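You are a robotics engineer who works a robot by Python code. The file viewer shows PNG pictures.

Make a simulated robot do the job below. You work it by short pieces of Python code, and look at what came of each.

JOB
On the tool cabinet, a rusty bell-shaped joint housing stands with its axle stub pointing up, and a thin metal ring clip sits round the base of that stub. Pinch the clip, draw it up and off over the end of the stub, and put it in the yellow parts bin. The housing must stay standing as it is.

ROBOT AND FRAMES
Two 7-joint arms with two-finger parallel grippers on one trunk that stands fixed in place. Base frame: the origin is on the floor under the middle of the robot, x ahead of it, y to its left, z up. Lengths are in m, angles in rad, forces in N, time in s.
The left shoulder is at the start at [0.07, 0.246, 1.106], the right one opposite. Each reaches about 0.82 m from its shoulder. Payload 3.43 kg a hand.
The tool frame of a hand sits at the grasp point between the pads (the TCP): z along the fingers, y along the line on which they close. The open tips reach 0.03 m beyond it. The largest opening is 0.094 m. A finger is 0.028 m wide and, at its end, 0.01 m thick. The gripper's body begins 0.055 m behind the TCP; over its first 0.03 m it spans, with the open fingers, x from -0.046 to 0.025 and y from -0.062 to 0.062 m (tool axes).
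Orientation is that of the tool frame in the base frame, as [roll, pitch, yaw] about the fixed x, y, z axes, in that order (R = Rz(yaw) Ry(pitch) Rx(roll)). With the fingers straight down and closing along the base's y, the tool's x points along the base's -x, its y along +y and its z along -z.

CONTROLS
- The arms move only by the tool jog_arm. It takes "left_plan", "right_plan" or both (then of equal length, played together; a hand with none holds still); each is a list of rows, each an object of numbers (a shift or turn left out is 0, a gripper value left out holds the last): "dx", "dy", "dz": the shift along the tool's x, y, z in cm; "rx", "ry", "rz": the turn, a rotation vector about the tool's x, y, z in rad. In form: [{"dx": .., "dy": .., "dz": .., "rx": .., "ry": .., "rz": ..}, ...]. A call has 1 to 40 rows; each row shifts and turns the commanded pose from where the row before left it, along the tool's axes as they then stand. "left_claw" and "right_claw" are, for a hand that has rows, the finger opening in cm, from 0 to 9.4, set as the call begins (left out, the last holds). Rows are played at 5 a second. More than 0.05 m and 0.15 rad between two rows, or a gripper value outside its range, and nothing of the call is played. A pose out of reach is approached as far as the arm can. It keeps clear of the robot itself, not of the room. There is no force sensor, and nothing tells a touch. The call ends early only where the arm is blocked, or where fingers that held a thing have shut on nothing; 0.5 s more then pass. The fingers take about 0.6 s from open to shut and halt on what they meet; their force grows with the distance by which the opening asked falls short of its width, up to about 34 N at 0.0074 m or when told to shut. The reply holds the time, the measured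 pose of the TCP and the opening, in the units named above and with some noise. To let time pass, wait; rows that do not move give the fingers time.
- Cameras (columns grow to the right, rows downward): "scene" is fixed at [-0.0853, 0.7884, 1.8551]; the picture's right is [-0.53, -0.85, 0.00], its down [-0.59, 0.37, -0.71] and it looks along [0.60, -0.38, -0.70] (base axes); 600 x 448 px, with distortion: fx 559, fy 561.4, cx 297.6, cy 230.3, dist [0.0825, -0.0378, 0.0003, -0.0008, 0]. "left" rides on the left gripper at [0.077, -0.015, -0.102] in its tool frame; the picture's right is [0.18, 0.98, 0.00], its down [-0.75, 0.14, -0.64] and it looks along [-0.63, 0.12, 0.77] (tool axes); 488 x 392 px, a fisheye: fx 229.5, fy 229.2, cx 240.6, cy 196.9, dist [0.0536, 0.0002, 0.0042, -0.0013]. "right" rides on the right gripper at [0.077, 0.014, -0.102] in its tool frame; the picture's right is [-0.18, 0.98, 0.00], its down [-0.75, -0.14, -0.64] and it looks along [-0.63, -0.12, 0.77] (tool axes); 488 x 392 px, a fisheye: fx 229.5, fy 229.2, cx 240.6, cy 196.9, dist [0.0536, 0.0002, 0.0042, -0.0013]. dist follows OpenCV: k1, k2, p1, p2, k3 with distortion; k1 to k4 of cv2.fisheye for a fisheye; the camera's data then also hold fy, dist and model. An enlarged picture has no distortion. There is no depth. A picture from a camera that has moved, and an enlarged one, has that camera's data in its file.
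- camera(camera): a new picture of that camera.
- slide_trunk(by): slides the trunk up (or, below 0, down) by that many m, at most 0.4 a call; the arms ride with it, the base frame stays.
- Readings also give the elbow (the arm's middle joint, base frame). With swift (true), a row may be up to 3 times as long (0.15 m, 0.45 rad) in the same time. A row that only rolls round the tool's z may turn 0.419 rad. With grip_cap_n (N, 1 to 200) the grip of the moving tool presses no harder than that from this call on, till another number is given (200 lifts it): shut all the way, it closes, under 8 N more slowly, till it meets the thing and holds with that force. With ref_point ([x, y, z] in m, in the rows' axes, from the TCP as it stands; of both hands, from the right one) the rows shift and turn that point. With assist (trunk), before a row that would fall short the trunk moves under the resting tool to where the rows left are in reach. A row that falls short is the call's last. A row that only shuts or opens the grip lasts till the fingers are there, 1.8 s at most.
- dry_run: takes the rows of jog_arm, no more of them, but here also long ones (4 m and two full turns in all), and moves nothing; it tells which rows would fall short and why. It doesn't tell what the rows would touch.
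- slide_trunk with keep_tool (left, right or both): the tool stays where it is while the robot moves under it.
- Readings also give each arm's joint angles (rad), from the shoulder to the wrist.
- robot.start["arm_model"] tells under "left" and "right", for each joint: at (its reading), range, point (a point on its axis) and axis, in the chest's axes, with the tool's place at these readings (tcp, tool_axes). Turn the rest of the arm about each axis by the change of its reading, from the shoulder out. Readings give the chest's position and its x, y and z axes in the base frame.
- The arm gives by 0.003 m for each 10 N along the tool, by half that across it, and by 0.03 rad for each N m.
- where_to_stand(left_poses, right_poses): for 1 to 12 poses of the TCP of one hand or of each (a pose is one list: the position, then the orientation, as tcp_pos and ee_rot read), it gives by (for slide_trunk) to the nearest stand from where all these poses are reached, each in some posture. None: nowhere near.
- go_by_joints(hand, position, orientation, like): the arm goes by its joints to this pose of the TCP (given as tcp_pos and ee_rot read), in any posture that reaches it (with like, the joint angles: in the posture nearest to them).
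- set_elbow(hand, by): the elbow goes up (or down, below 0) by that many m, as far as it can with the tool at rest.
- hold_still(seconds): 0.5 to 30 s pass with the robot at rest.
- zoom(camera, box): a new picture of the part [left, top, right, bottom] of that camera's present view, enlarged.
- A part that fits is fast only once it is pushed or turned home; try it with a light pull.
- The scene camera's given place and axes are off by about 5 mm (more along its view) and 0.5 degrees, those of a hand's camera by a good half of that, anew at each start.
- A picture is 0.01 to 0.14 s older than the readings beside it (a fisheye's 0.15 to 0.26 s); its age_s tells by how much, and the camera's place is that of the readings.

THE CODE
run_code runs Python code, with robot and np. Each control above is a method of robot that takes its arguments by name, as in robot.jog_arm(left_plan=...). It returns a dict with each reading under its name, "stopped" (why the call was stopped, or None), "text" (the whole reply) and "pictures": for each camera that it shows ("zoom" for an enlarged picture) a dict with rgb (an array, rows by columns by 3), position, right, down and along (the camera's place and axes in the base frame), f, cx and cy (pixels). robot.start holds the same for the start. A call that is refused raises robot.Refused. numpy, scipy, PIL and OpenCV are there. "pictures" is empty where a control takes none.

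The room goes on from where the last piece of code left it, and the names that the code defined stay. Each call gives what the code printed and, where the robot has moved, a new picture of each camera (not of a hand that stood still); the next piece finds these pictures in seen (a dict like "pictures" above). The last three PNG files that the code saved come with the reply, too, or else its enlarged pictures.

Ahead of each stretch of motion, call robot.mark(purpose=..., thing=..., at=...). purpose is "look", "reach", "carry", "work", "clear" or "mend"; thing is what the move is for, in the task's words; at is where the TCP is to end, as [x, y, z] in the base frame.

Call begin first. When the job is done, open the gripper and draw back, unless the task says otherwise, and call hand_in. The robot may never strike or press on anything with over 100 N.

Request:
begin()

```text
The code runs in /workdir/runs/start0.
time_s: 0.0
left_tcp_pos: [0.4112, 0.4396, 1.3699]
left_ee_rot: [3.135, 0.01, 3.139]
left_gripper_width: 0.0941
left_joint angles: [2.902, 0.169, -0.426, 0.782, 1.236, -2.861, 0.812]
left_elbow: [0.1629, 0.3056, 1.3753]
right_tcp_pos: [0.3571, 0.0306, 1.276]
right_ee_rot: [3.141, -0.001, 3.141]
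right_gripper_width: 0.0941
right_joint angles: [2.501, 0.145, 1.527, 1.274, 1.524, 2.428, -2.812]
right_elbow: [0.2426, -0.2577, 1.3376]
trunk travel left (down, up): [-0.686, 0.154]
chest position: [0.0001, -0.0002, 1.1049]
chest axes: [[1.0, 0.0, -0.0001], [0.0, 1.0, -0.0001], [0.0001, 0.0001, 1.0]]
at 0 s; pictures: scene, right, left
```

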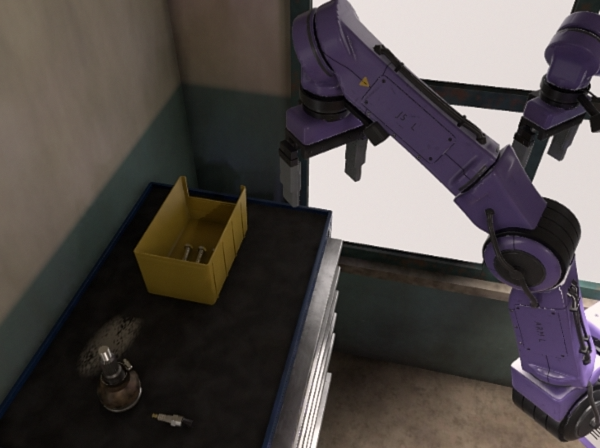

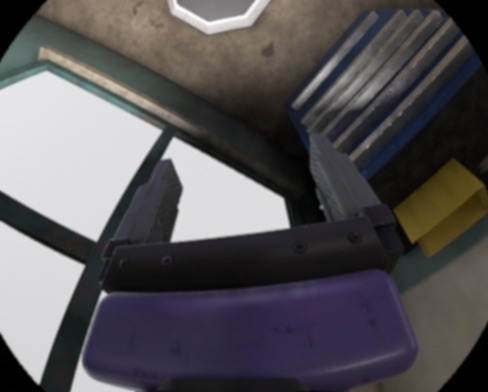

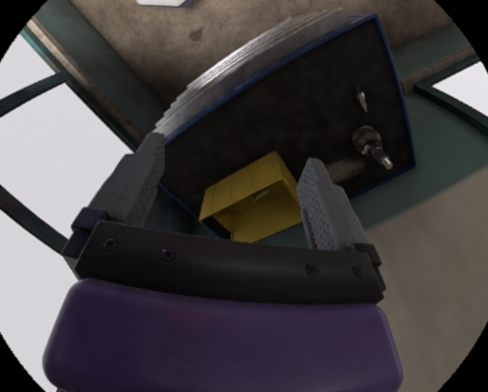

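```python
import cv2, json
from PIL import Image
print({k:(v if k not in('pictures',) else None) for k,v in robot.start.items()})
for c,p in robot.start['pictures'].items():
    print(c,{k:v for k,v in p.items() if k!='rgb'})
z1=robot.zoom(camera='scene',box=[70,335,170,420])
z2=robot.zoom(camera='left',box=[335,110,415,180])
for n,z in (('z1',z1),('z2',z2)):
    p=z['pictures']['zoom']; print({k:v for k,v in p.items() if k!='rgb'},p['rgb'].shape)
    Image.fromarray(p['rgb']).save(n+'.png')
```

```text
{'stopped': None, 'text': 'time_s: 0.0\nleft_tcp_pos: [0.4112, 0.4396, 1.3699]\nleft_ee_rot: [3.135, 0.01, 3.139]\nleft_gripper_width: 0.0941\nleft_joint angles: [2.902, 0.169, -0.426, 0.782, 1.236, -2.861, 0.812]\nleft_elbow: [0.1629, 0.3056, 1.3753]\nright_tcp_pos: [0.3571, 0.0306, 1.276]\nright_ee_rot: [3.141, -0.001, 3.141]\nright_gripper_width: 0.0941\nright_joint angles: [2.501, 0.145, 1.527, 1.274, 1.524, 2.428, -2.812]\nright_elbow: [0.2426, -0.2577, 1.3376]\ntrunk travel left (down, up): [-0.686, 0.154]\nchest position: [0.0001, -0.0002, 1.1049]\nchest axes: [[1.0, 0.0, -0.0001], [0.0, 1.0, -0.0001], [0.0001, 0.0001, 1.0]]', 'time_s': 0.0, 'left_tcp_pos': [0.4112, 0.4396, 1.3699], 'left_ee_rot': [3.135, 0.01, 3.139], 'left_gripper_width': 0.0941, 'left_joint angles': [2.902, 0.169, -0.426, 0.782, 1.236, -2.861, 0.812], 'left_elbow': [0.1629, 0.3056, 1.3753], 'right_tcp_pos': [0.3571, 0.0306, 1.276], 'right_ee_rot': [3.141, -0.001, 3.141], 'right_gripper_width': 0.0941, 'right_joint angles': [2.501, 0.145, 1.527, 1.274, 1.524, 2.428, -2.812], 'right_elbow': [0.2426, -0.2577, 1.3376], 'trunk travel left (down, up)': [-0.686, 0.154], 'chest position': [0.0001, -0.0002, 1.1049], 'chest axes': [[1.0, 0.0, -0.0001], [0.0, 1.0, -0.0001], [0.0001, 0.0001, 1.0]], 'pictures':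 None, 'arm_model': {'left': {'at': [2.90283, 0.16965, -0.42621, 0.78243, 1.23534, -2.86007, 0.81088], 'range': [[-1.15192, 2.96706], [-0.40143, 2.56563], [-2.56563, 2.56563], [0.03491, 2.51327], [-2.86234, 2.86234], [-2.86234, 2.86234], [-3.00197, 3.00197]], 'point': [[0.0699, 0.1769, 0.0001], [0.0699, 0.2461, 0.0001], [0.0901, 0.2608, 0.0833], [0.1631, 0.307, 0.269], [0.2329, 0.3456, 0.3463], [0.4097, 0.4381, 0.4554], [0.4102, 0.4384, 0.4004]], 'axis': [[0.0, -1.0, -0.0001], [-0.9716, 0.0, 0.2364], [-0.2331, -0.1687, -0.9577], [-0.438, 0.8975, -0.0515], [-0.7774, -0.4069, -0.4797], [-0.6331, -0.5984, 0.491], [-0.0094, -0.0055, 0.9999]], 'slides': [False, False, False, False, False, False, False], 'tcp': [0.4115, 0.4392, 0.2655], 'tool_axes': [[-1.0, 0.0013, -0.0094], [0.0013, 1.0, 0.0055], [0.0094, 0.0055, -0.9999]]}, 'right': {'at': [2.50123, 0.14573, 1.52699, 1.27479, 1.52385, 2.42845, -2.8112], 'range': [[-1.15192, 2.96706], [-0.40143, 2.56563], [-2.56563, 2.56563], [0.03491, 2.51327], [-2.86234, 2.86234], [-2.86234, 2.86234], [-3.00197, 3.00197]], 'point': [[0.0699, -0.1772, 0.0001], [0.0699, -0.2464, 0.0], [0.1212, -0.2591, 0.069], [0.2446, -0.2592, 0.2324], [0.2913, -0.1752, 0.2882], [0.357, 0.0302, 0.3605], [0.357, 0.0302, 0.3055]], 'axis': [[0.0, -1.0, -0.0001], [0.8019, 0.0001, -0.5974], [0.5911, -0.1453, 0.7934], [-0.7974, 0.0433, 0.6019], [0.289, 0.903, 0.3178], [-0.2813, 0.8196, -0.4992], [-0.0004, 0.0011, -1.0]], 'slides': [False, False, False, False, False, False, False], 'tcp': [0.3569, 0.0304, 0.1705], 'tool_axes': [[-1.0, -0.0003, 0.0004], [-0.0003, 1.0, 0.0011], [-0.0004, 0.0011, -1.0]]}}}
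scene {'position': array([-0.0853,  0.7884,  1.8551]), 'right': array([-0.5314, -0.8471,  0.    ]), 'down': array([-0.5938,  0.3725, -0.7132]), 'along': array([ 0.6041, -0.379 , -0.701 ]), 'f': 559.0, 'cx': 297.6, 'cy': 230.3, 'fy': 561.4, 'dist': array([ 0.0825, -0.0378,  0.0003, -0.0008,  0.    ]), 'model': 'radial', 'age_s': 0.106}
right {'position': array([0.2815, 0.0449, 1.3785]), 'right': array([1.844e-01, 9.829e-01, 4.000e-04]), 'down': array([ 0.7544, -0.1418,  0.6409]), 'along': array([ 0.63  , -0.1179, -0.7676]), 'f': 229.5, 'cx': 240.6, 'cy': 196.9, 'fy': 229.2, 'dist': array([ 0.0536,  0.0002,  0.0042, -0.0013]), 'model': 'fisheye', 'age_s': 0.218}
left {'position': array([0.3327, 0.4249, 1.4698]), 'right': array([-0.1827,  0.9831,  0.0034]), 'down': array([0.7482, 0.1368, 0.6492]), 'along': array([ 0.6378,  0.1211, -0.7606]), 'f': 229.5, 'cx': 240.6, 'cy': 196.9, 'fy': 229.2, 'dist': array([ 0.0536,  0.0002,  0.0042, -0.0013]), 'model': 'fisheye', 'age_s': 0.238}
{'position': array([-0.0853,  0.7884,  1.8551]), 'right': array([-0.5314, -0.8471,  0.    ]), 'down': array([-0.5938,  0.3725, -0.7132]), 'along': array([ 0.6041, -0.379 , -0.701 ]), 'f': 2980.2, 'cx': 1232.9, 'cy': -547.3, 'age_s': 0.106} (447, 600, 3)
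{'position': array([0.3327, 0.4249, 1.4698]), 'right': array([-0.1827,  0.9831,  0.0034]), 'down': array([0.7482, 0.1368, 0.6492]), 'along': array([ 0.6378,  0.1211, -0.7606]), 'f': 930.7, 'cx': -402.9, 'cy': 502.0, 'age_s': 0.238} (488, 488, 3)
at 0 s; pictures: z1.png, z2.png
```

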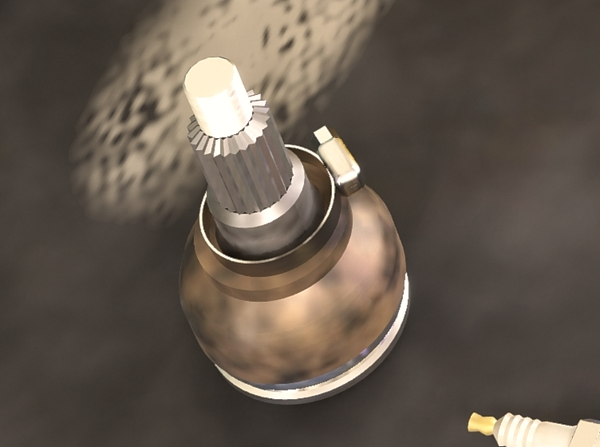

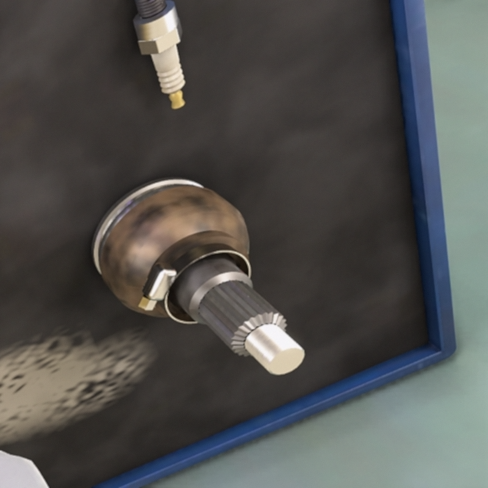

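```python
def ray(p,u,v):
    m=p.get('model')
    fx=p['f'];fy=p.get('fy',fx)
    K=np.array([[fx,0,p['cx']],[0,fy,p['cy']],[0,0,1.]])
    pt=np.array([[[u,v]]],float)
    if m=='fisheye': x,y=cv2.fisheye.undistortPoints(pt,K,np.array(p['dist'],float))[0,0]
    elif m=='radial': x,y=cv2.undistortPoints(pt,K,np.array(p['dist'],float))[0,0]
    else: x,y=(u-p['cx'])/fx,(v-p['cy'])/fy
    d=x*np.array(p['right'])+y*np.array(p['down'])+np.array(p['along'])
    return np.array(p['position']),d/np.linalg.norm(d)
def proj(p,P):
    P=np.atleast_2d(P)-np.array(p['position'])
    M=np.array([p['right'],p['down'],p['along']]).T
    c=np.linalg.solve(M,P.T).T
    m=p.get('model');fx=p['f'];fy=p.get('fy',fx)
    K=np.array([[fx,0,p['cx']],[0,fy,p['cy']],[0,0,1.]])
    if m=='fisheye': return cv2.fisheye.projectPoints(np.ascontiguousarray(c[None]),np.zeros(3),np.zeros(3),K,np.array(p['dist'],float))[0][0]
    if m=='radial': return cv2.projectPoints(np.ascontiguousarray(c),np.zeros(3),np.zeros(3),K,np.array(p['dist'],float))[0][:,0]
    return np.stack([fx*c[:,0]/c[:,2]+p['cx'],fy*c[:,1]/c[:,2]+p['cy']],1)
def tri(*rs):
    A=np.zeros((3,3));b=np.zeros(3)
    for o,d in rs:
        M=np.eye(3)-np.outer(d,d);A+=M;b+=M@o
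    P=np.linalg.solve(A,b)
    return P,[float(np.linalg.norm(np.cross(P-o,d))) for o,d in rs]
def onz(r,z):
    o,d=r;return o+d*(z-o[2])/d[2]
np.set_printoptions(precision=4,suppress=True)
p1=z1['pictures']['zoom'];p2=z2['pictures']['zoom']
print('top',tri(ray(p1,210,76),ray(p2,287,361)))
print('plug tip',tri(ray(p1,471,421),ray(p2,178,106)))
print('screw end',tri(ray(p1,321,131),ray(p2,146,306)))
def zm(cam,box,name,up=2):
    p=robot.zoom(camera=cam,box=box)['pictures']['zoom']
    im=Image.fromarray(p['rgb']);im.resize((im.width*up,im.height*up),Image.BICUBIC).save(name+'.png')
    print(name,p['rgb'].shape,p['f'])
    return p
a1=zm('scene',[88,342,148,392],'a1')
a2=zm('left',[352,128,398,174],'a2')
a3=zm('scene',[110,160,280,320],'a3',1)
```

```text
top (array([0.4992, 0.7792, 1.1042]), [0.0004003816845880382, 0.0004003816845880854])
plug tip (array([0.4313, 0.7492, 0.974 ]), [0.00017264978534214476, 0.00017264978534211565])
screw end (array([0.5161, 0.7547, 1.0314]), [0.0009934776407647542, 0.0009934776407650146])
a1 (447, 600, 3) 5055.5
a2 (488, 488, 3) 1658.0
a3 (447, 600, 3) 1570.3
at 0 s; pictures: a1.png, a2.png, a3.png
```

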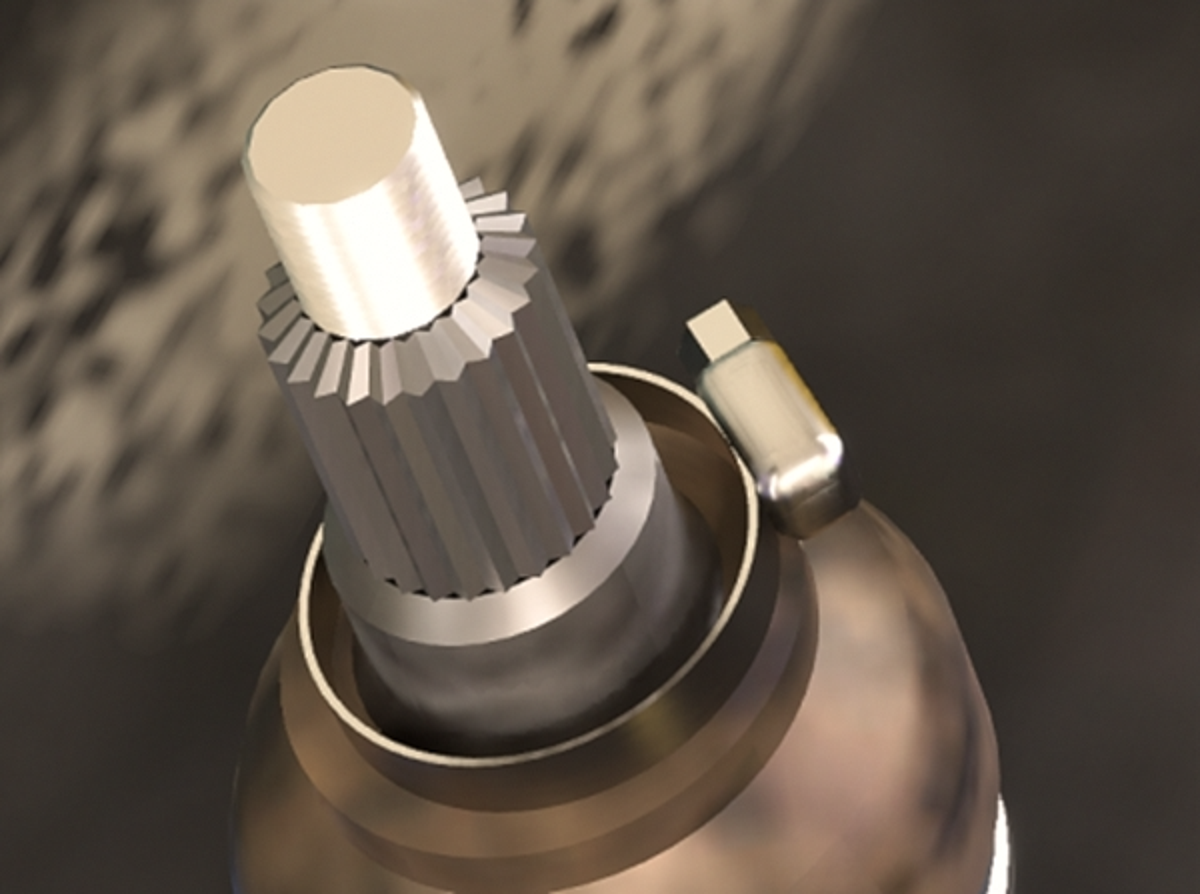

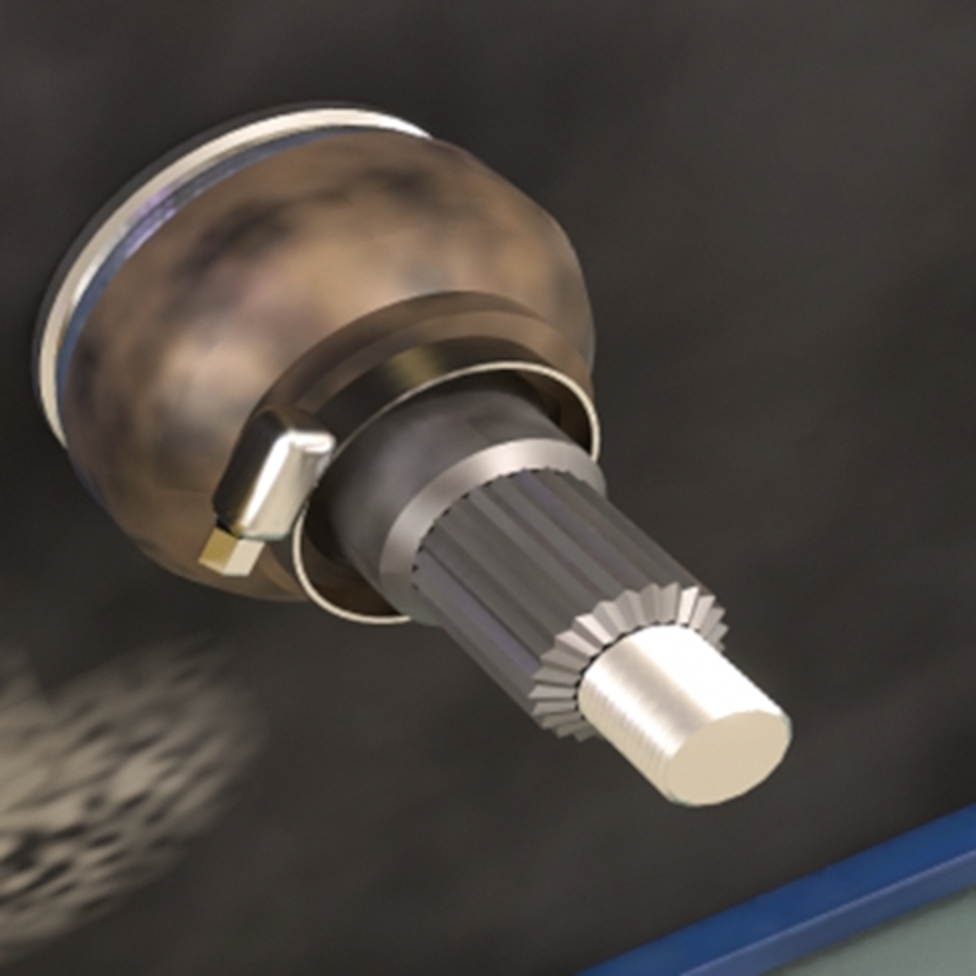

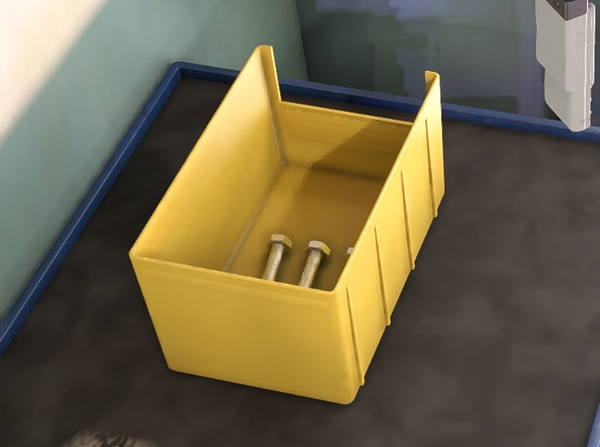

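```python
from scipy.optimize import least_squares
def h(pts,up=2): return [((u+.5)/up-.5,(v+.5)/up-.5) for u,v in pts]
def fitc(obs,x0):
    def res(x):
        r=[]
        for p,pts in obs:
            for u,v in pts:
                P=onz(ray(p,u,v),x[2]); r.append(np.hypot(P[0]-x[0],P[1]-x[1])-x[3])
        return np.array(r)*1000
    s=least_squares(res,x0);return s.x,np.round(s.fun,2)
ring1=h([(600,368),(650,378),(700,407),(740,462),(753,520),(742,580),(710,640),(650,703),(570,745),(480,762),(400,750),(340,712),(310,660),(303,605),(318,545)])
ring2=h([(597,440),(585,398),(550,374),(500,366),(440,378),(380,410),(335,455),(303,515),(298,560),(315,597),(350,616),(395,620)])
print('ring',fitc([(a1,ring1),(a2,ring2)],[.5,.78,1.03,.02]))
top1=h([(350,66),(400,80),(416,120),(400,165),(360,195),(310,204),(265,190),(247,150),(265,108),(305,76)])
top2=h([(790,730),(775,710),(745,707),(700,722),(672,752),(666,780),(685,801),(720,803),(760,785),(785,755)])
print('top',fitc([(a1,top1),(a2,top2)],[.5,.78,1.1,.01]))
col1=h([(330,570),(360,615),(410,640),(460,645),(530,628),(590,590),(640,530),(657,470),(640,415)])
col2=h([(600,470),(570,445),(530,438),(470,455),(420,490),(388,535),(380,575),(395,608)])
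print('collar',fitc([(a1,col1),(a2,col2)],[.5,.78,1.05,.015]))
rb1=h([(360,780),(410,803),(480,812),(570,797),(660,750),(730,680),(770,610),(780,560)])
rb2=h([(330,395),(380,362),(430,342),(480,336),(530,345),(560,362)])
print('ring bottom',fitc([(a1,rb1),(a2,rb2)],[.5,.78,1.02,.02]))
sh1=h([(282,700),(300,770),(350,825),(420,853),(490,858),(580,842),(680,790),(760,710),(800,630)])
sh2=h([(320,370),(380,330),(440,310),(490,308),(540,325),(575,355)])
print('shoulder',fitc([(a1,sh1),(a2,sh2)],[.5,.78,1.02,.026]))
b2=zm('left',[190,140,320,250],'b2',2)
b1=zm('scene',[120,165,260,315],'b1',2)
```

```text
ring (array([0.4993, 0.7783, 1.0335, 0.0203]), array([ 0.59,  0.53,  0.2 , -0.2 , -0.25, -0.38, -0.4 , -0.09, -0.05,
        0.07,  0.23,  0.28,  0.11,  0.02, -0.17, -0.43,  0.03,  0.02,
        0.25,  0.43,  0.4 , -0.13, -0.37, -0.13,  0.08, -0.18, -0.45]))
top (array([0.4994, 0.7794, 1.1037, 0.0073]), array([ 0.11, -0.07, -0.54, -0.49, -0.51, -0.54, -0.1 ,  0.25,  0.29,
        0.36,  0.13,  0.43,  0.51,  0.86,  0.28, -0.26, -0.54, -0.23,
        0.08, -0.02]))
collar (array([0.4993, 0.7793, 1.0445, 0.0147]), array([ 0.15,  0.07, -0.09, -0.19, -0.45, -0.67, -0.44, -0.1 , -0.03,
        0.21,  0.24,  0.55,  0.51,  0.38,  0.11, -0.06, -0.2 ]))
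ring bottom (array([0.5006, 0.7787, 1.0255, 0.0221]), array([ 0.1 , -0.07, -0.34, -0.59, -0.94, -1.1 , -0.63, -0.4 ,  0.69,
        0.79,  0.87,  0.62,  0.45,  0.57]))
shoulder (array([0.5003, 0.779 , 1.0219, 0.0243]), array([-0.19,  0.18,  0.27, -0.04, -0.37, -0.59, -0.94, -1.  , -0.78,
        0.35,  0.97,  1.05,  0.75,  0.14,  0.21]))
b2 (488, 488, 3) 824.5
b1 (447, 600, 3) 1675.9
at 0 s; pictures: b2.png, b1.png
```

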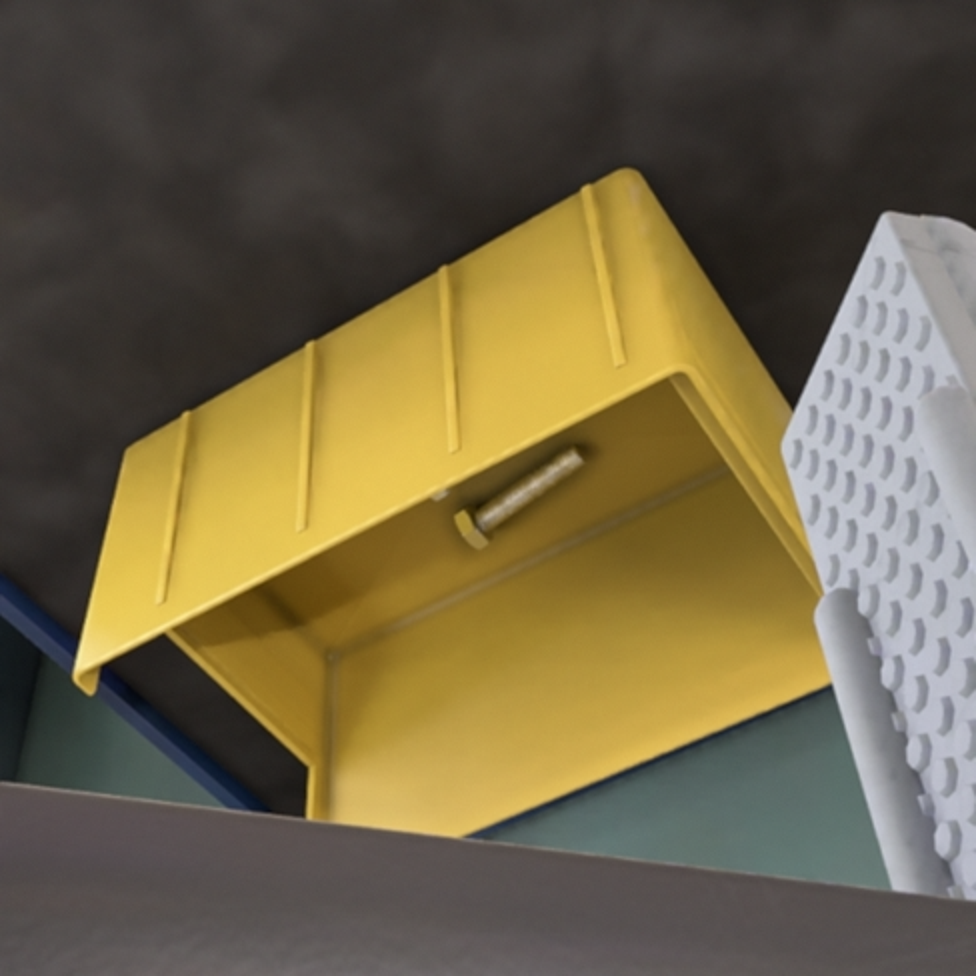

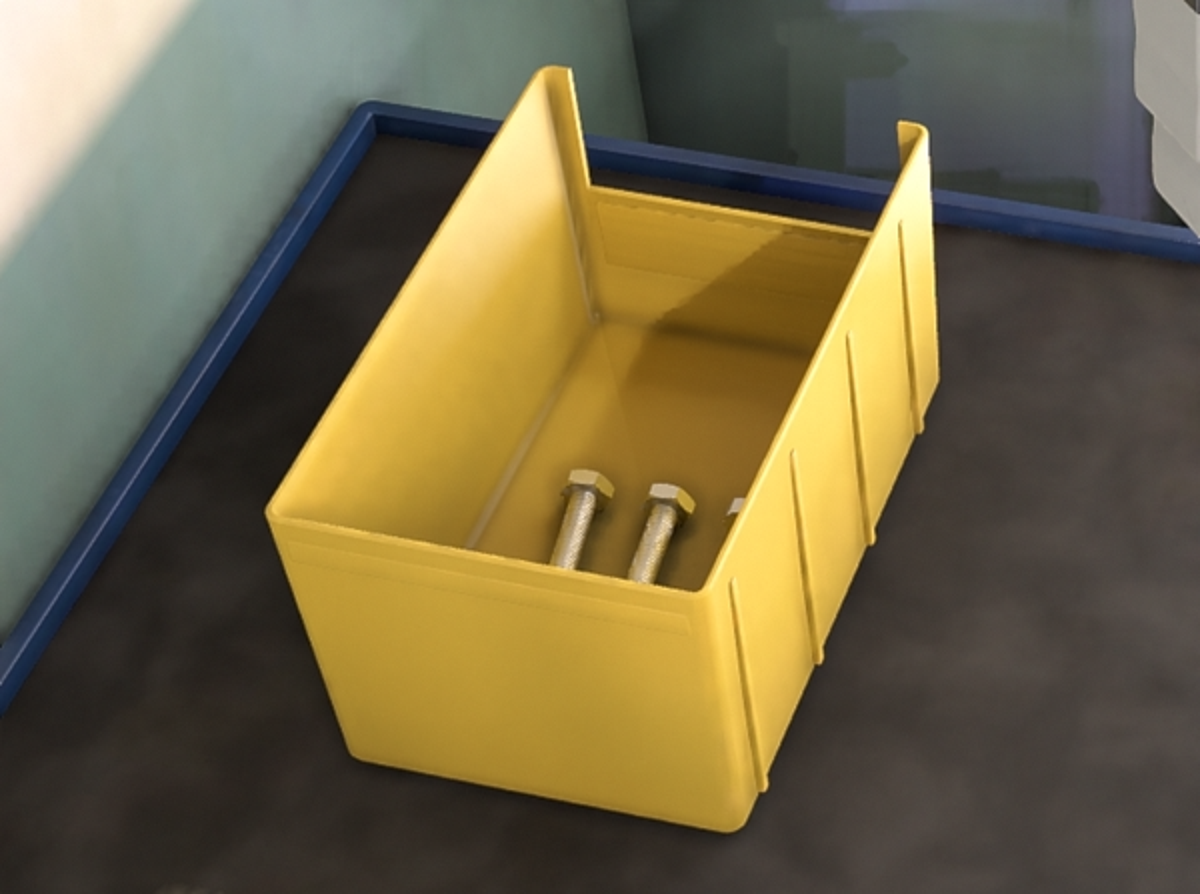

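```python
def R2(p,u,v,up=2): return ray(p,*h([(u,v)],up)[0])
print('near top corner',tri(R2(b1,705,594),R2(b2,680,370)))
print('near bottom corner',tri(R2(b1,738,831),R2(b2,628,168)))
print('far top near-side',tri(R2(b1,924,126),R2(b2,75,678)))
print('inner floor corner',tri(R2(b1,597,318),R2(b2,331,657)))
print('notch',tri(R2(b1,591,186),R2(b2,308,764)))
print('bolt head',tri(R2(b1,588,487),R2(b2,471,529)))
zt=tri(R2(b1,705,594),R2(b2,680,370))[0][2]
cs=[onz(R2(b1,*q),zt) for q in [(705,596),(266,516),(545,66),(927,125)]]
print(cs,np.mean(cs,0),[np.linalg.norm(cs[i]-cs[i-1]) for i in range(4)])
for q in [(588,487),(670,502),(750,517)]: print(onz(R2(b1,*q),.978))
print('bolt end',onz(R2(b2,580,456),.975))
# screw block top corners
for q in [(700,372),(768,338),(842,450),(768,497),(686,321),(724,300)]: print('blk',onz(R2(a1,*q),1.035))
for q in [(222,518),(275,545),(335,440),(285,425),(224,573),(249,576)]: print('blk2',onz(R2(a2,*q),1.035))
for q in [(152,183),(331,211),(263,447),(0,412)]: print('cab',onz(ray(robot.start['pictures']['scene'],*q),.975))
g1=zm('scene',[260,85,400,215],'g1',2)
g2=zm('scene',[505,70,600,170],'g2',2)
g3=zm('left',[60,110,400,310],'g3',2)
```

```text
near top corner (array([0.5865, 0.5613, 1.0896]), [0.0004927967631595218, 0.0004927967631594354])
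near bottom corner (array([0.5899, 0.5621, 0.9686]), [6.614556812797568e-05, 6.614556812835444e-05])
far top near-side (array([0.7406, 0.4015, 1.0944]), [0.000664730078918405, 0.000664730078918284])
inner floor corner (array([0.8358, 0.5009, 0.9759]), [0.0003168051816076598, 0.0003168051816076945])
notch (array([0.8389, 0.4929, 1.0354]), [0.001354331050202665, 0.0013543310502025902])
bolt head (array([0.7491, 0.5425, 0.9818]), [0.0006234287657090353, 0.0006234287657090458])
[array([0.5852, 0.5616, 1.0896]), array([0.6889, 0.6637, 1.0896]), array([0.8492, 0.4988, 1.0896]), array([0.7467, 0.3976, 1.0896])] [0.7175 0.5304 1.0896] [np.float64(0.23018743234529654), np.float64(0.14553061056451566), np.float64(0.22989097185030005), np.float64(0.14405739336291398)]
[0.7536 0.5415 0.978 ]
[0.731  0.5195 0.978 ]
[0.7089 0.4983 0.978 ]
bolt end [0.7099 0.5771 0.975 ]
blk [0.5096 0.7581 1.035 ]
blk [0.5097 0.7514 1.035 ]
blk [0.4945 0.7498 1.035 ]
blk [0.4934 0.7573 1.035 ]
blk [0.5156 0.7573 1.035 ]
blk [0.5159 0.7535 1.035 ]
blk2 [0.5074 0.7469 1.035 ]
blk2 [0.51   0.7569 1.035 ]
blk2 [0.4933 0.7559 1.035 ]
blk2 [0.4925 0.7476 1.035 ]
blk2 [0.5155 0.7522 1.035 ]
blk2 [0.5153 0.7561 1.035 ]
cab [1.0008 0.5263 0.975 ]
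cab [0.6859 0.2128 0.975 ]
cab [0.2856 0.6209 0.975 ]
cab [0.5729 0.9573 0.975 ]
g1 (447, 600, 3) 1940.3
g2 (447, 600, 3) 2540.3
g3 (488, 488, 3) 254.1
at 0 s; pictures: g1.png, g2.png, g3.png
```

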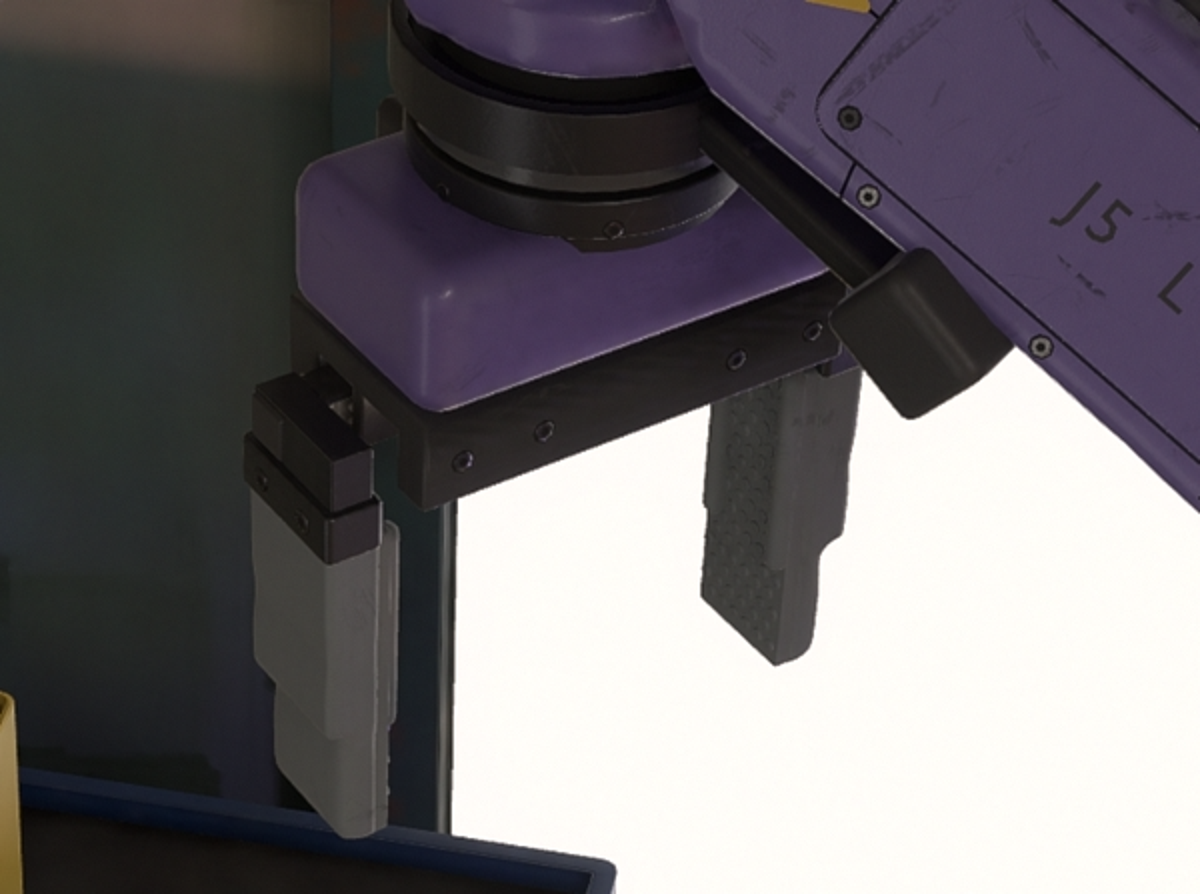

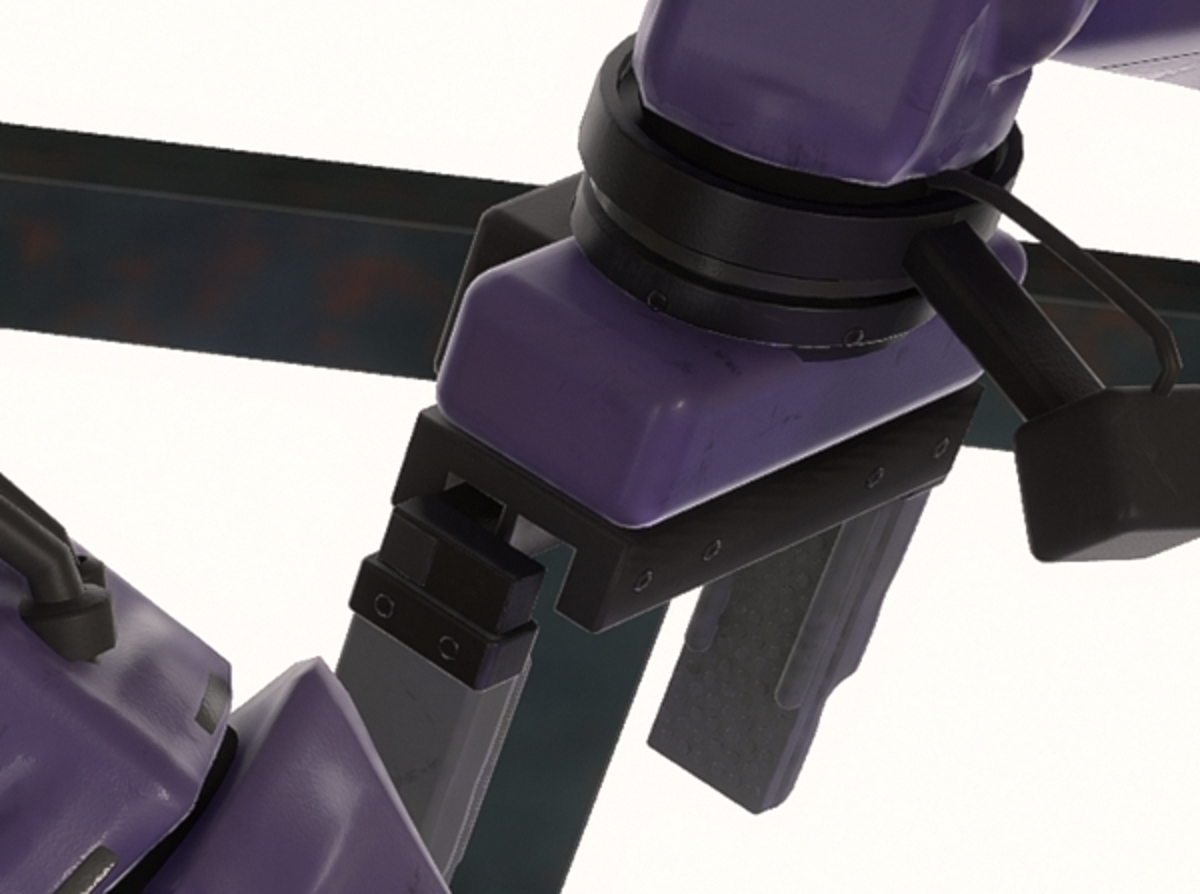

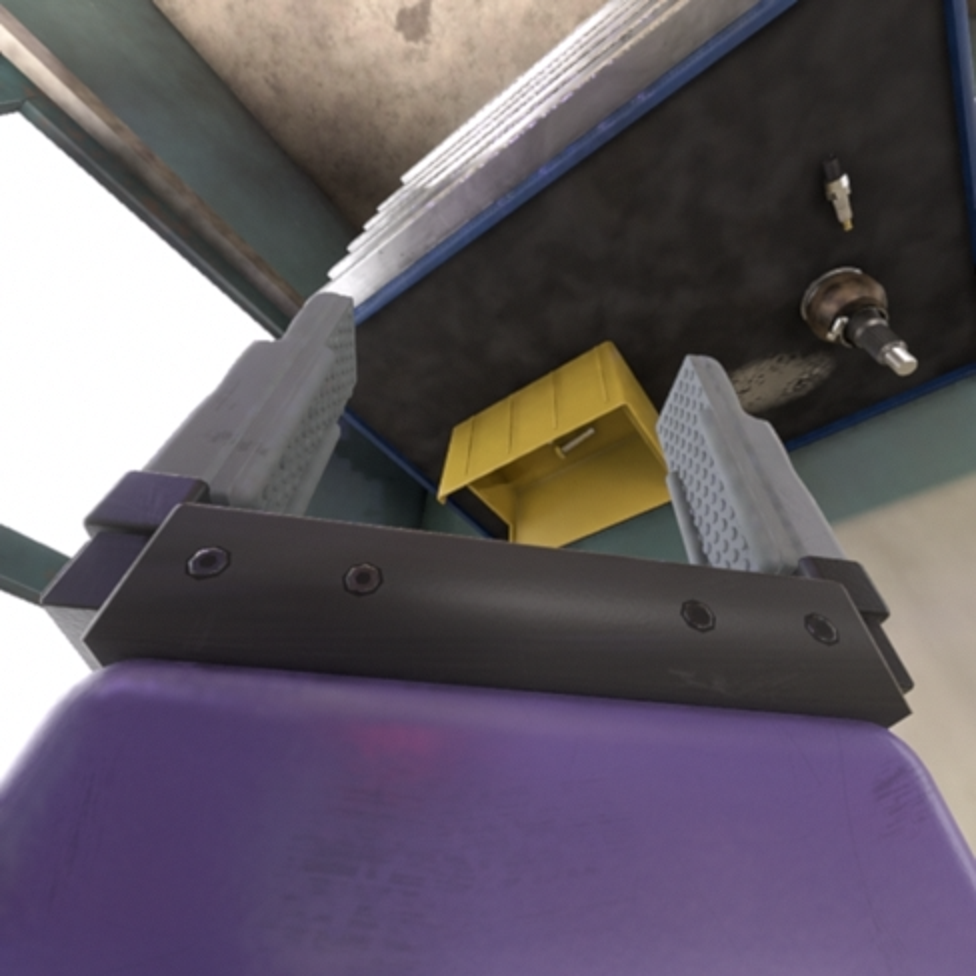

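```python
from scipy.spatial.transform import Rotation as Rot, Slerp
am=robot.start['arm_model']['left']
q0=np.array(am['at']);rng=np.array(am['range']);PT=np.array(am['point']);AX=np.array(am['axis']);AX/=np.linalg.norm(AX,axis=1)[:,None]
chest=np.array(robot.start['chest position'])
def fk(q,chest=chest):
    R=np.eye(3);t=np.zeros(3);pts=[]
    for i in range(7):
        pts.append(R@PT[i]+t+chest)
        Ri=Rot.from_rotvec(AX[i]*(q[i]-q0[i])).as_matrix()
        t=R@(PT[i]-Ri@PT[i])+t;R=R@Ri
    return R@np.array(am['tcp'])+t+chest,R@np.array(am['tool_axes']).T,np.array(pts)
for e in [0.035,.1,.2,.3,.4,.5,.6,.8]:
    q=q0.copy();q[3]=e;_,_,p=fk(q);print(e,np.linalg.norm(p[5]-p[1]))
def pose(r): return np.array(r['left_tcp_pos']),Rot.from_euler('xyz',r['left_ee_rot']).as_matrix()
P0,R0=pose(robot.start)
print(fk(q0)[:2],P0,R0)
def lean(az,tilt):
    az,tilt=np.radians([az,tilt]);d=np.array([np.cos(az),np.sin(az),0]);up=np.array([0,0,1.])
    z=d*np.sin(tilt)-up*np.cos(tilt);x=d*np.cos(tilt)+up*np.sin(tilt)
    return np.array([x,np.cross(z,x),z]).T
def rows_from(P,R,poses):
    rows=[]
    for Pn,Rn in poses:
        d=R.T@(Pn-P)*100;r=Rot.from_matrix(R.T@Rn).as_rotvec()
        rows.append(dict(dx=float(d[0]),dy=float(d[1]),dz=float(d[2]),rx=float(r[0]),ry=float(r[1]),rz=float(r[2])));P,R=Pn,Rn
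    return rows
def eul(R): return list(map(float,Rot.from_matrix(R).as_euler('xyz')))
C=np.array([.4993,.7783,1.026])
for az,t in [(90,20),(90,25),(90,30),(90,35),(90,40),(90,45)]:
    R=lean(az,t);P=C-R@np.array([-.013,0,.03]);W=P-.19*R[:,2]
    print(az,t,P,np.linalg.norm(W-[.07,.246,1.105]),robot.where_to_stand(left_poses=[list(map(float,P))+eul(R)])['text'])
def box_edges(lo,hi):
    import itertools
    c=np.array(list(itertools.product(*zip(lo,hi))));return [(c[i],c[j]) for i in range(8) for j in range(i) if (c[i]!=c[j]).sum()==1]
def draw(p,segs,name,up=2):
    im=cv2.resize(p['rgb'],None,fx=up,fy=up,interpolation=cv2.INTER_CUBIC).copy()
    for a,b in segs:
        uv=(proj(p,np.array([a,b]))+.5)*up-.5
        cv2.line(im,tuple(map(int,np.round(uv[0]*16))),tuple(map(int,np.round(uv[1]*16))),(0,255,0),1,cv2.LINE_AA,4)
    Image.fromarray(im).save(name+'.png')
bx=[((-.014,.047,-.055),(.014,.057,.03)),((-.014,-.057,-.055),(.014,-.047,.03)),((-.025,-.052,-.105),(.025,.052,-.055))]
segs=[(P0+R0@a,P0+R0@b) for lo,hi in bx for a,b in box_edges(lo,hi)]
draw(g1,segs,'o1')
f1=zm('left',[120,120,180,200],'f1');f2=zm('left',[280,145,345,210],'f2')
```

```text
0.035 0.6249287069586864
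0.1 0.6261731426041954
0.2 0.6268026483427116
0.3 0.6258734598900125
0.4 0.6233879354140567
0.5 0.6193523839265842
0.6 0.6137770522009116
0.8 0.5980675898338728
(array([0.4116, 0.439 , 1.3704]), array([[-1.    ,  0.0013,  0.0094],
       [ 0.0013,  1.    ,  0.0055],
       [-0.0094,  0.0055, -0.9999]])) [0.4112 0.4396 1.3699] [[-0.9999  0.0025  0.01  ]
 [ 0.0026  1.      0.0066]
 [-0.01    0.0066 -0.9999]]
90 20 [0.4993 0.7803 1.0586] 0.6496041034750722 by: None
90 25 [0.4993 0.7774 1.0587] 0.6353277214203767 by: None
90 30 [0.4993 0.7746 1.0585] 0.6214510080028424 by: None
90 35 [0.4993 0.7717 1.058 ] 0.60811047112523 by: None
90 40 [0.4993 0.769  1.0573] 0.595446991470158 by: 0.1
90 45 [0.4993 0.7663 1.0564] 0.5836040386703989 by: 0.1
f1 (488, 488, 3) 1246.9
f2 (488, 488, 3) 1537.6
at 0 s; pictures: scene, o1.png, f1.png, f2.png
```

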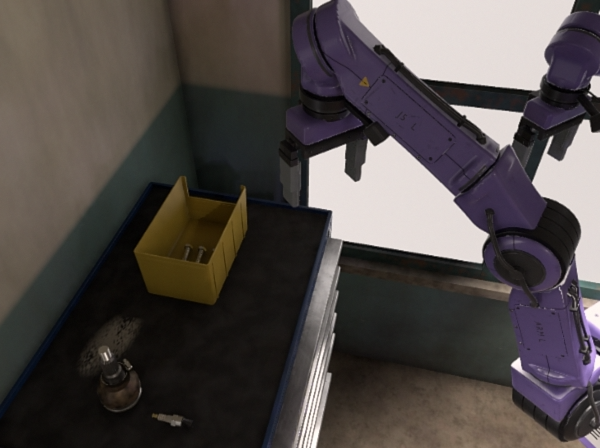

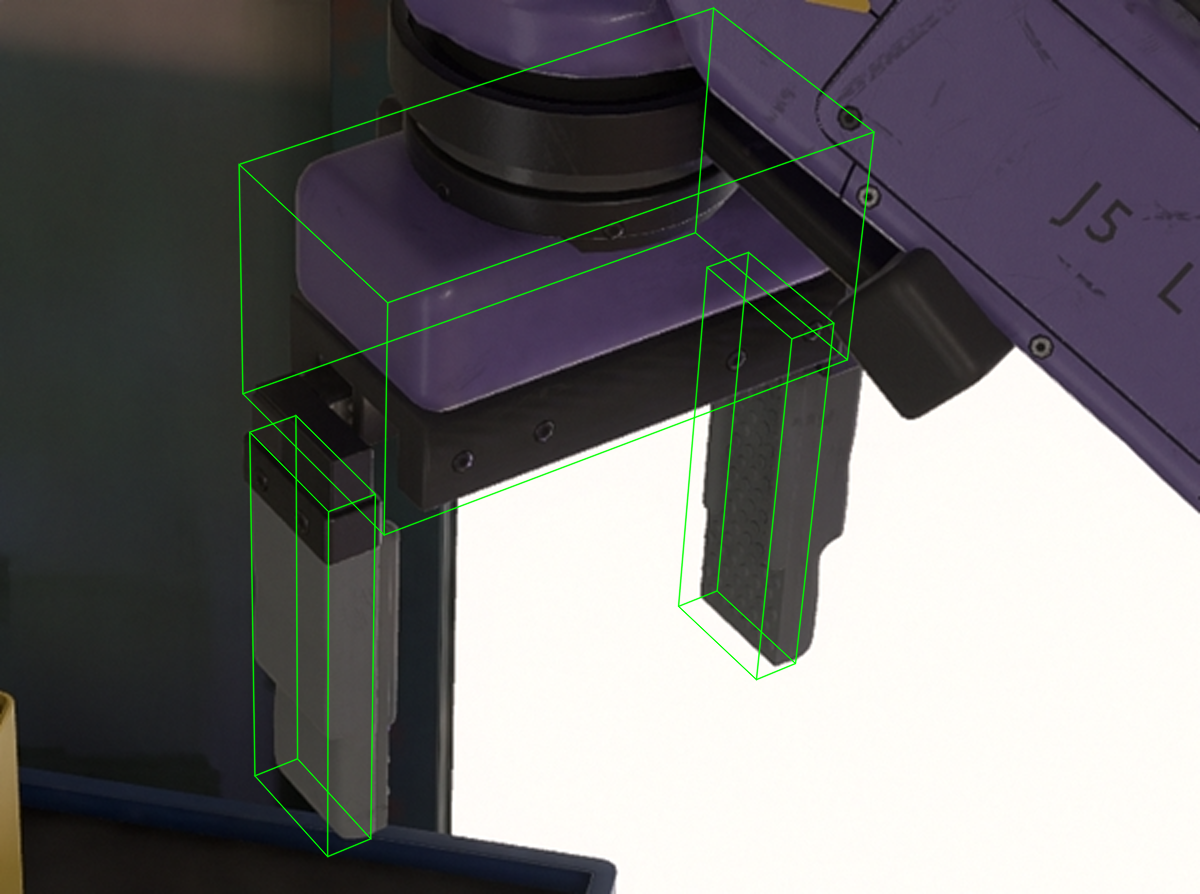

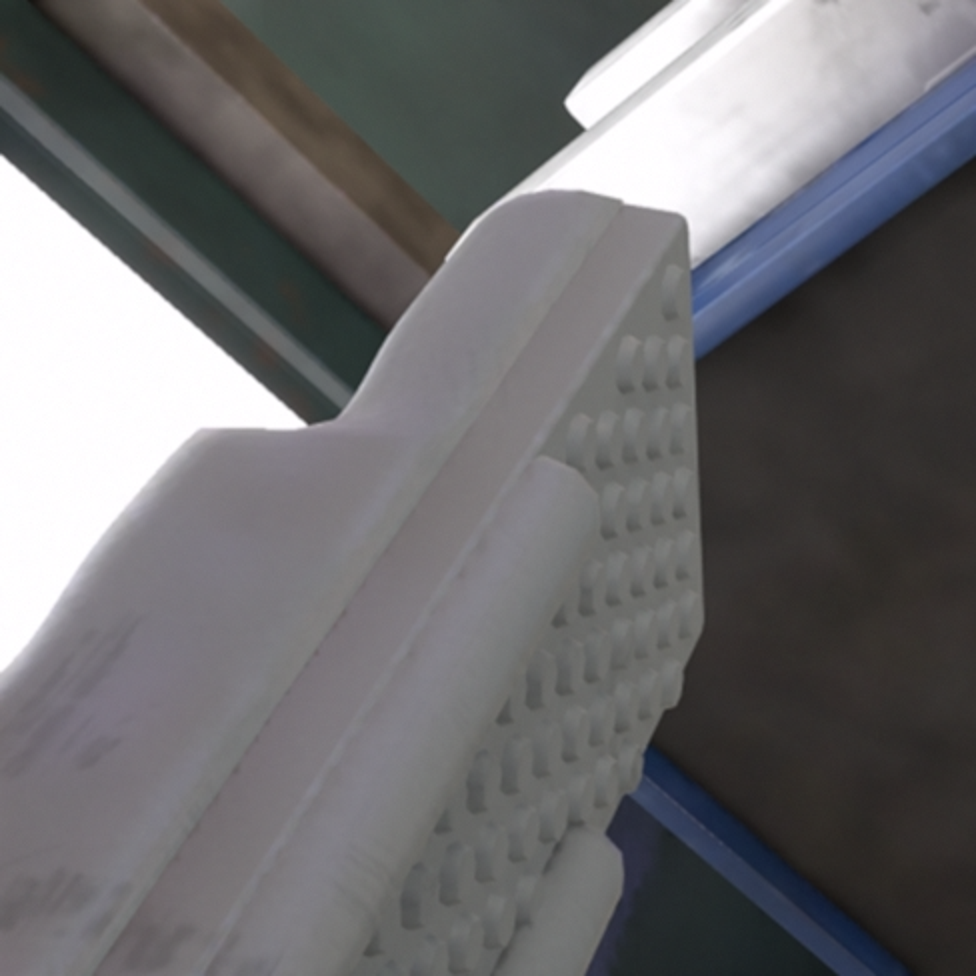

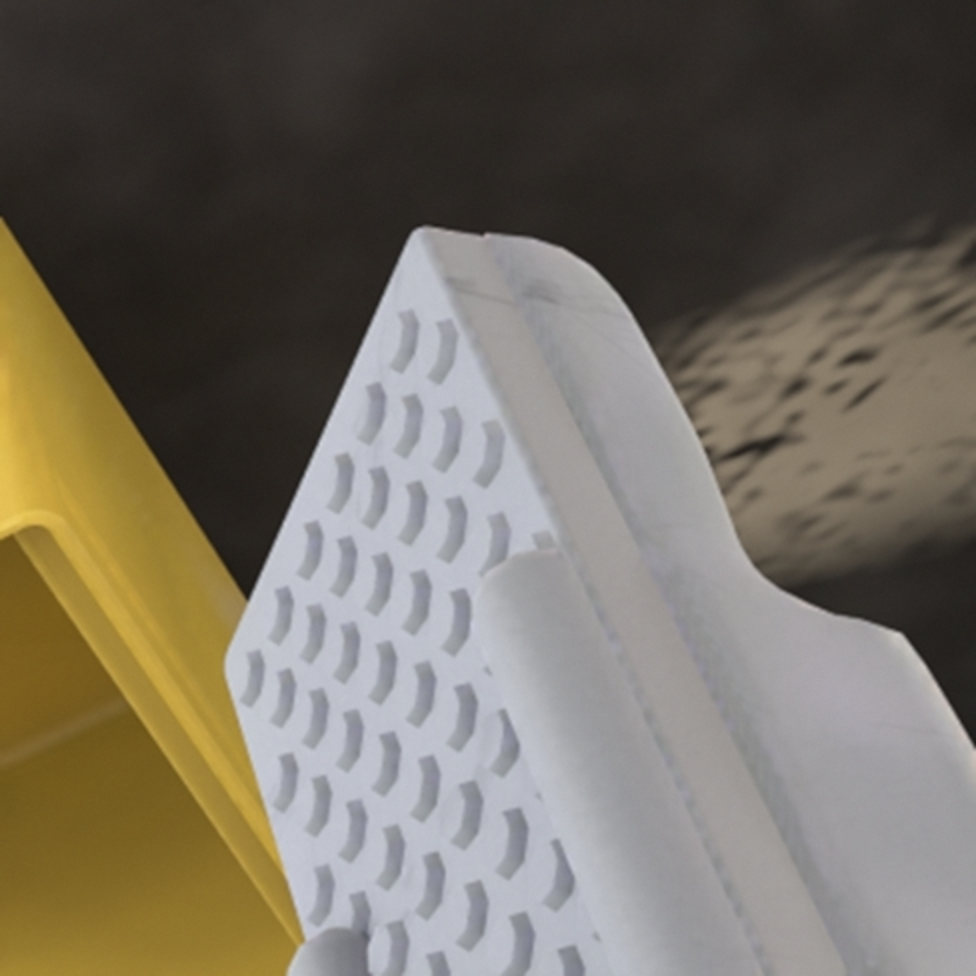

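```python
def ik(P,R,qs,chest=chest,w=1e-3):
    def res(q):
        p,r,_=fk(q,chest);return np.r_[p-P,.2*Rot.from_matrix(r@R.T).as_rotvec(),w*(q-qs)]
    s=least_squares(res,np.clip(qs,rng[:,0]+1e-4,rng[:,1]-1e-4),bounds=(rng[:,0],rng[:,1]),max_nfev=150)
    return s.x,np.linalg.norm(s.fun[:6])
print('wrist angles',np.degrees(np.arccos([AX[4]@AX[5],AX[5]@AX[6],AX[4]@AX[6]])))
rs=np.random.default_rng(0)
for dz in [0,.1]:
  ch=chest+[0,0,dz]
  for az,t in [(90,35),(90,40),(90,45)]:
    R=lean(az,t);P=C-R@np.array([-.013,0,.03])
    for k in range(4):
        qs=q0 if k==0 else rs.uniform(rng[:,0],rng[:,1])
        q,e=ik(P,R,qs,ch)
        if e<1e-3 or k==0: print(dz,az,t,k,q.round(2),round(e,4),'elbow',fk(q,ch)[2][3])
# finger corners in the hand camera, tool frame
for p,uv,y in [(f1,(686,214),-.047),(f1,(704,630),-.047),(f2,(417,225),.047),(f2,(222,668),.047)]:
    o,d=R2(p,*uv);o=R0.T@(o-P0);d=R0.T@d
    print(o,o+d*(0.03-o[2])/d[2])
```

```text
wrist angles [ 59.9917  59.9855 118.042 ]
0 90 35 0 [ 2.25  0.6  -0.56  0.68 -0.04 -1.2  -1.88] 0.0 elbow [0.2646 0.4233 1.2291]
0 90 35 2 [ 1.39  1.01  2.57  0.68 -0.37  1.99  0.25] 0.0 elbow [0.2401 0.482  1.1001]
0 90 35 3 [ 1.92  1.12  1.36  0.68 -1.55 -1.78 -1.49] 0.0 elbow [0.2162 0.4931 1.1519]
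0 90 40 0 [ 2.33  0.59 -0.49  0.83 -0.33 -1.1  -1.75] 0.0 elbow [0.2559 0.4197 1.2462]
0 90 40 2 [ 1.99  0.33 -1.24  0.83 -2.86  1.08  0.35] 0.0 elbow [0.3168 0.365  1.203 ]
0 90 40 3 [ 1.58  1.17  1.94  0.83 -1.87 -1.89 -1.43] 0.0 elbow [0.209  0.5013 1.1174]
0 90 45 0 [ 2.38  0.58 -0.46  0.94 -0.55 -1.02 -1.62] 0.0 elbow [0.2509 0.416  1.2568]
0 90 45 1 [ 1.59  0.24 -1.85  0.94 -2.1   1.27  0.1 ] 0.0 elbow [0.344  0.3431 1.1187]
0 90 45 2 [ 2.47  0.88  0.04  0.94 -1.1  -1.31 -1.4 ] 0.0 elbow [0.2094 0.4675 1.2321]
0 90 45 3 [-0.84  2.02 -2.48  0.94 -1.48 -1.6  -1.33] 0.0 elbow [0.191  0.4991 1.1821]
0.1 90 35 0 [ 2.13  0.65 -0.46  0.8  -0.21 -0.98 -1.81] 0.0 elbow [0.2727 0.4312 1.3014]
0.1 90 35 1 [ 1.73  0.36 -1.32  0.8   1.23 -1.09 -2.28] 0.0 elbow [0.3286 0.3748 1.2397]
0.1 90 35 2 [2.09 1.08 0.59 0.8  1.12 1.38 0.9 ] 0.0 elbow [0.2125 0.4939 1.2586]
0.1 90 35 3 [2.13 1.06 0.48 0.8  1.21 1.34 0.92] 0.0001 elbow [0.2152 0.491  1.2646]
0.1 90 40 0 [ 2.18  0.63 -0.44  0.9  -0.45 -0.89 -1.67] 0.0 elbow [0.2708 0.4269 1.3129]
0.1 90 40 1 [1.22 1.2  2.12 0.91 0.15 1.72 0.71] 0.0 elbow [0.195  0.5072 1.1765]
0.1 90 40 2 [ 2.25  0.79 -0.16  0.9  -0.83 -1.03 -1.5 ] 0.0 elbow [0.2442 0.4553 1.3075]
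0.1 90 40 3 [2.18 1.08 0.44 0.9  1.07 1.32 1.05] 0.0 elbow [0.2073 0.4945 1.2684]
0.1 90 45 0 [ 2.2   0.6  -0.45  0.99 -0.64 -0.83 -1.51] 0.0 elbow [0.2728 0.4203 1.3197]
0.1 90 45 2 [ 2.21  0.62 -0.42  0.99 -0.68 -0.84 -1.49] 0.0 elbow [0.27   0.4234 1.3198]
0.1 90 45 3 [-1.15  1.93 -2.27  0.99 -1.65 -1.48 -1.23] 0.0 elbow [0.1905 0.5088 1.238 ]
[ 0.0775 -0.0142 -0.1008] [ 0.0123 -0.051   0.03  ]
[ 0.0775 -0.0142 -0.1008] [-0.0151 -0.0509  0.03  ]
[ 0.0775 -0.0142 -0.1008] [0.0124 0.0445 0.03  ]
[ 0.0775 -0.0142 -0.1008] [-0.0152  0.0444  0.03  ]
at 0 s; pictures: none, as the robot has not moved
```

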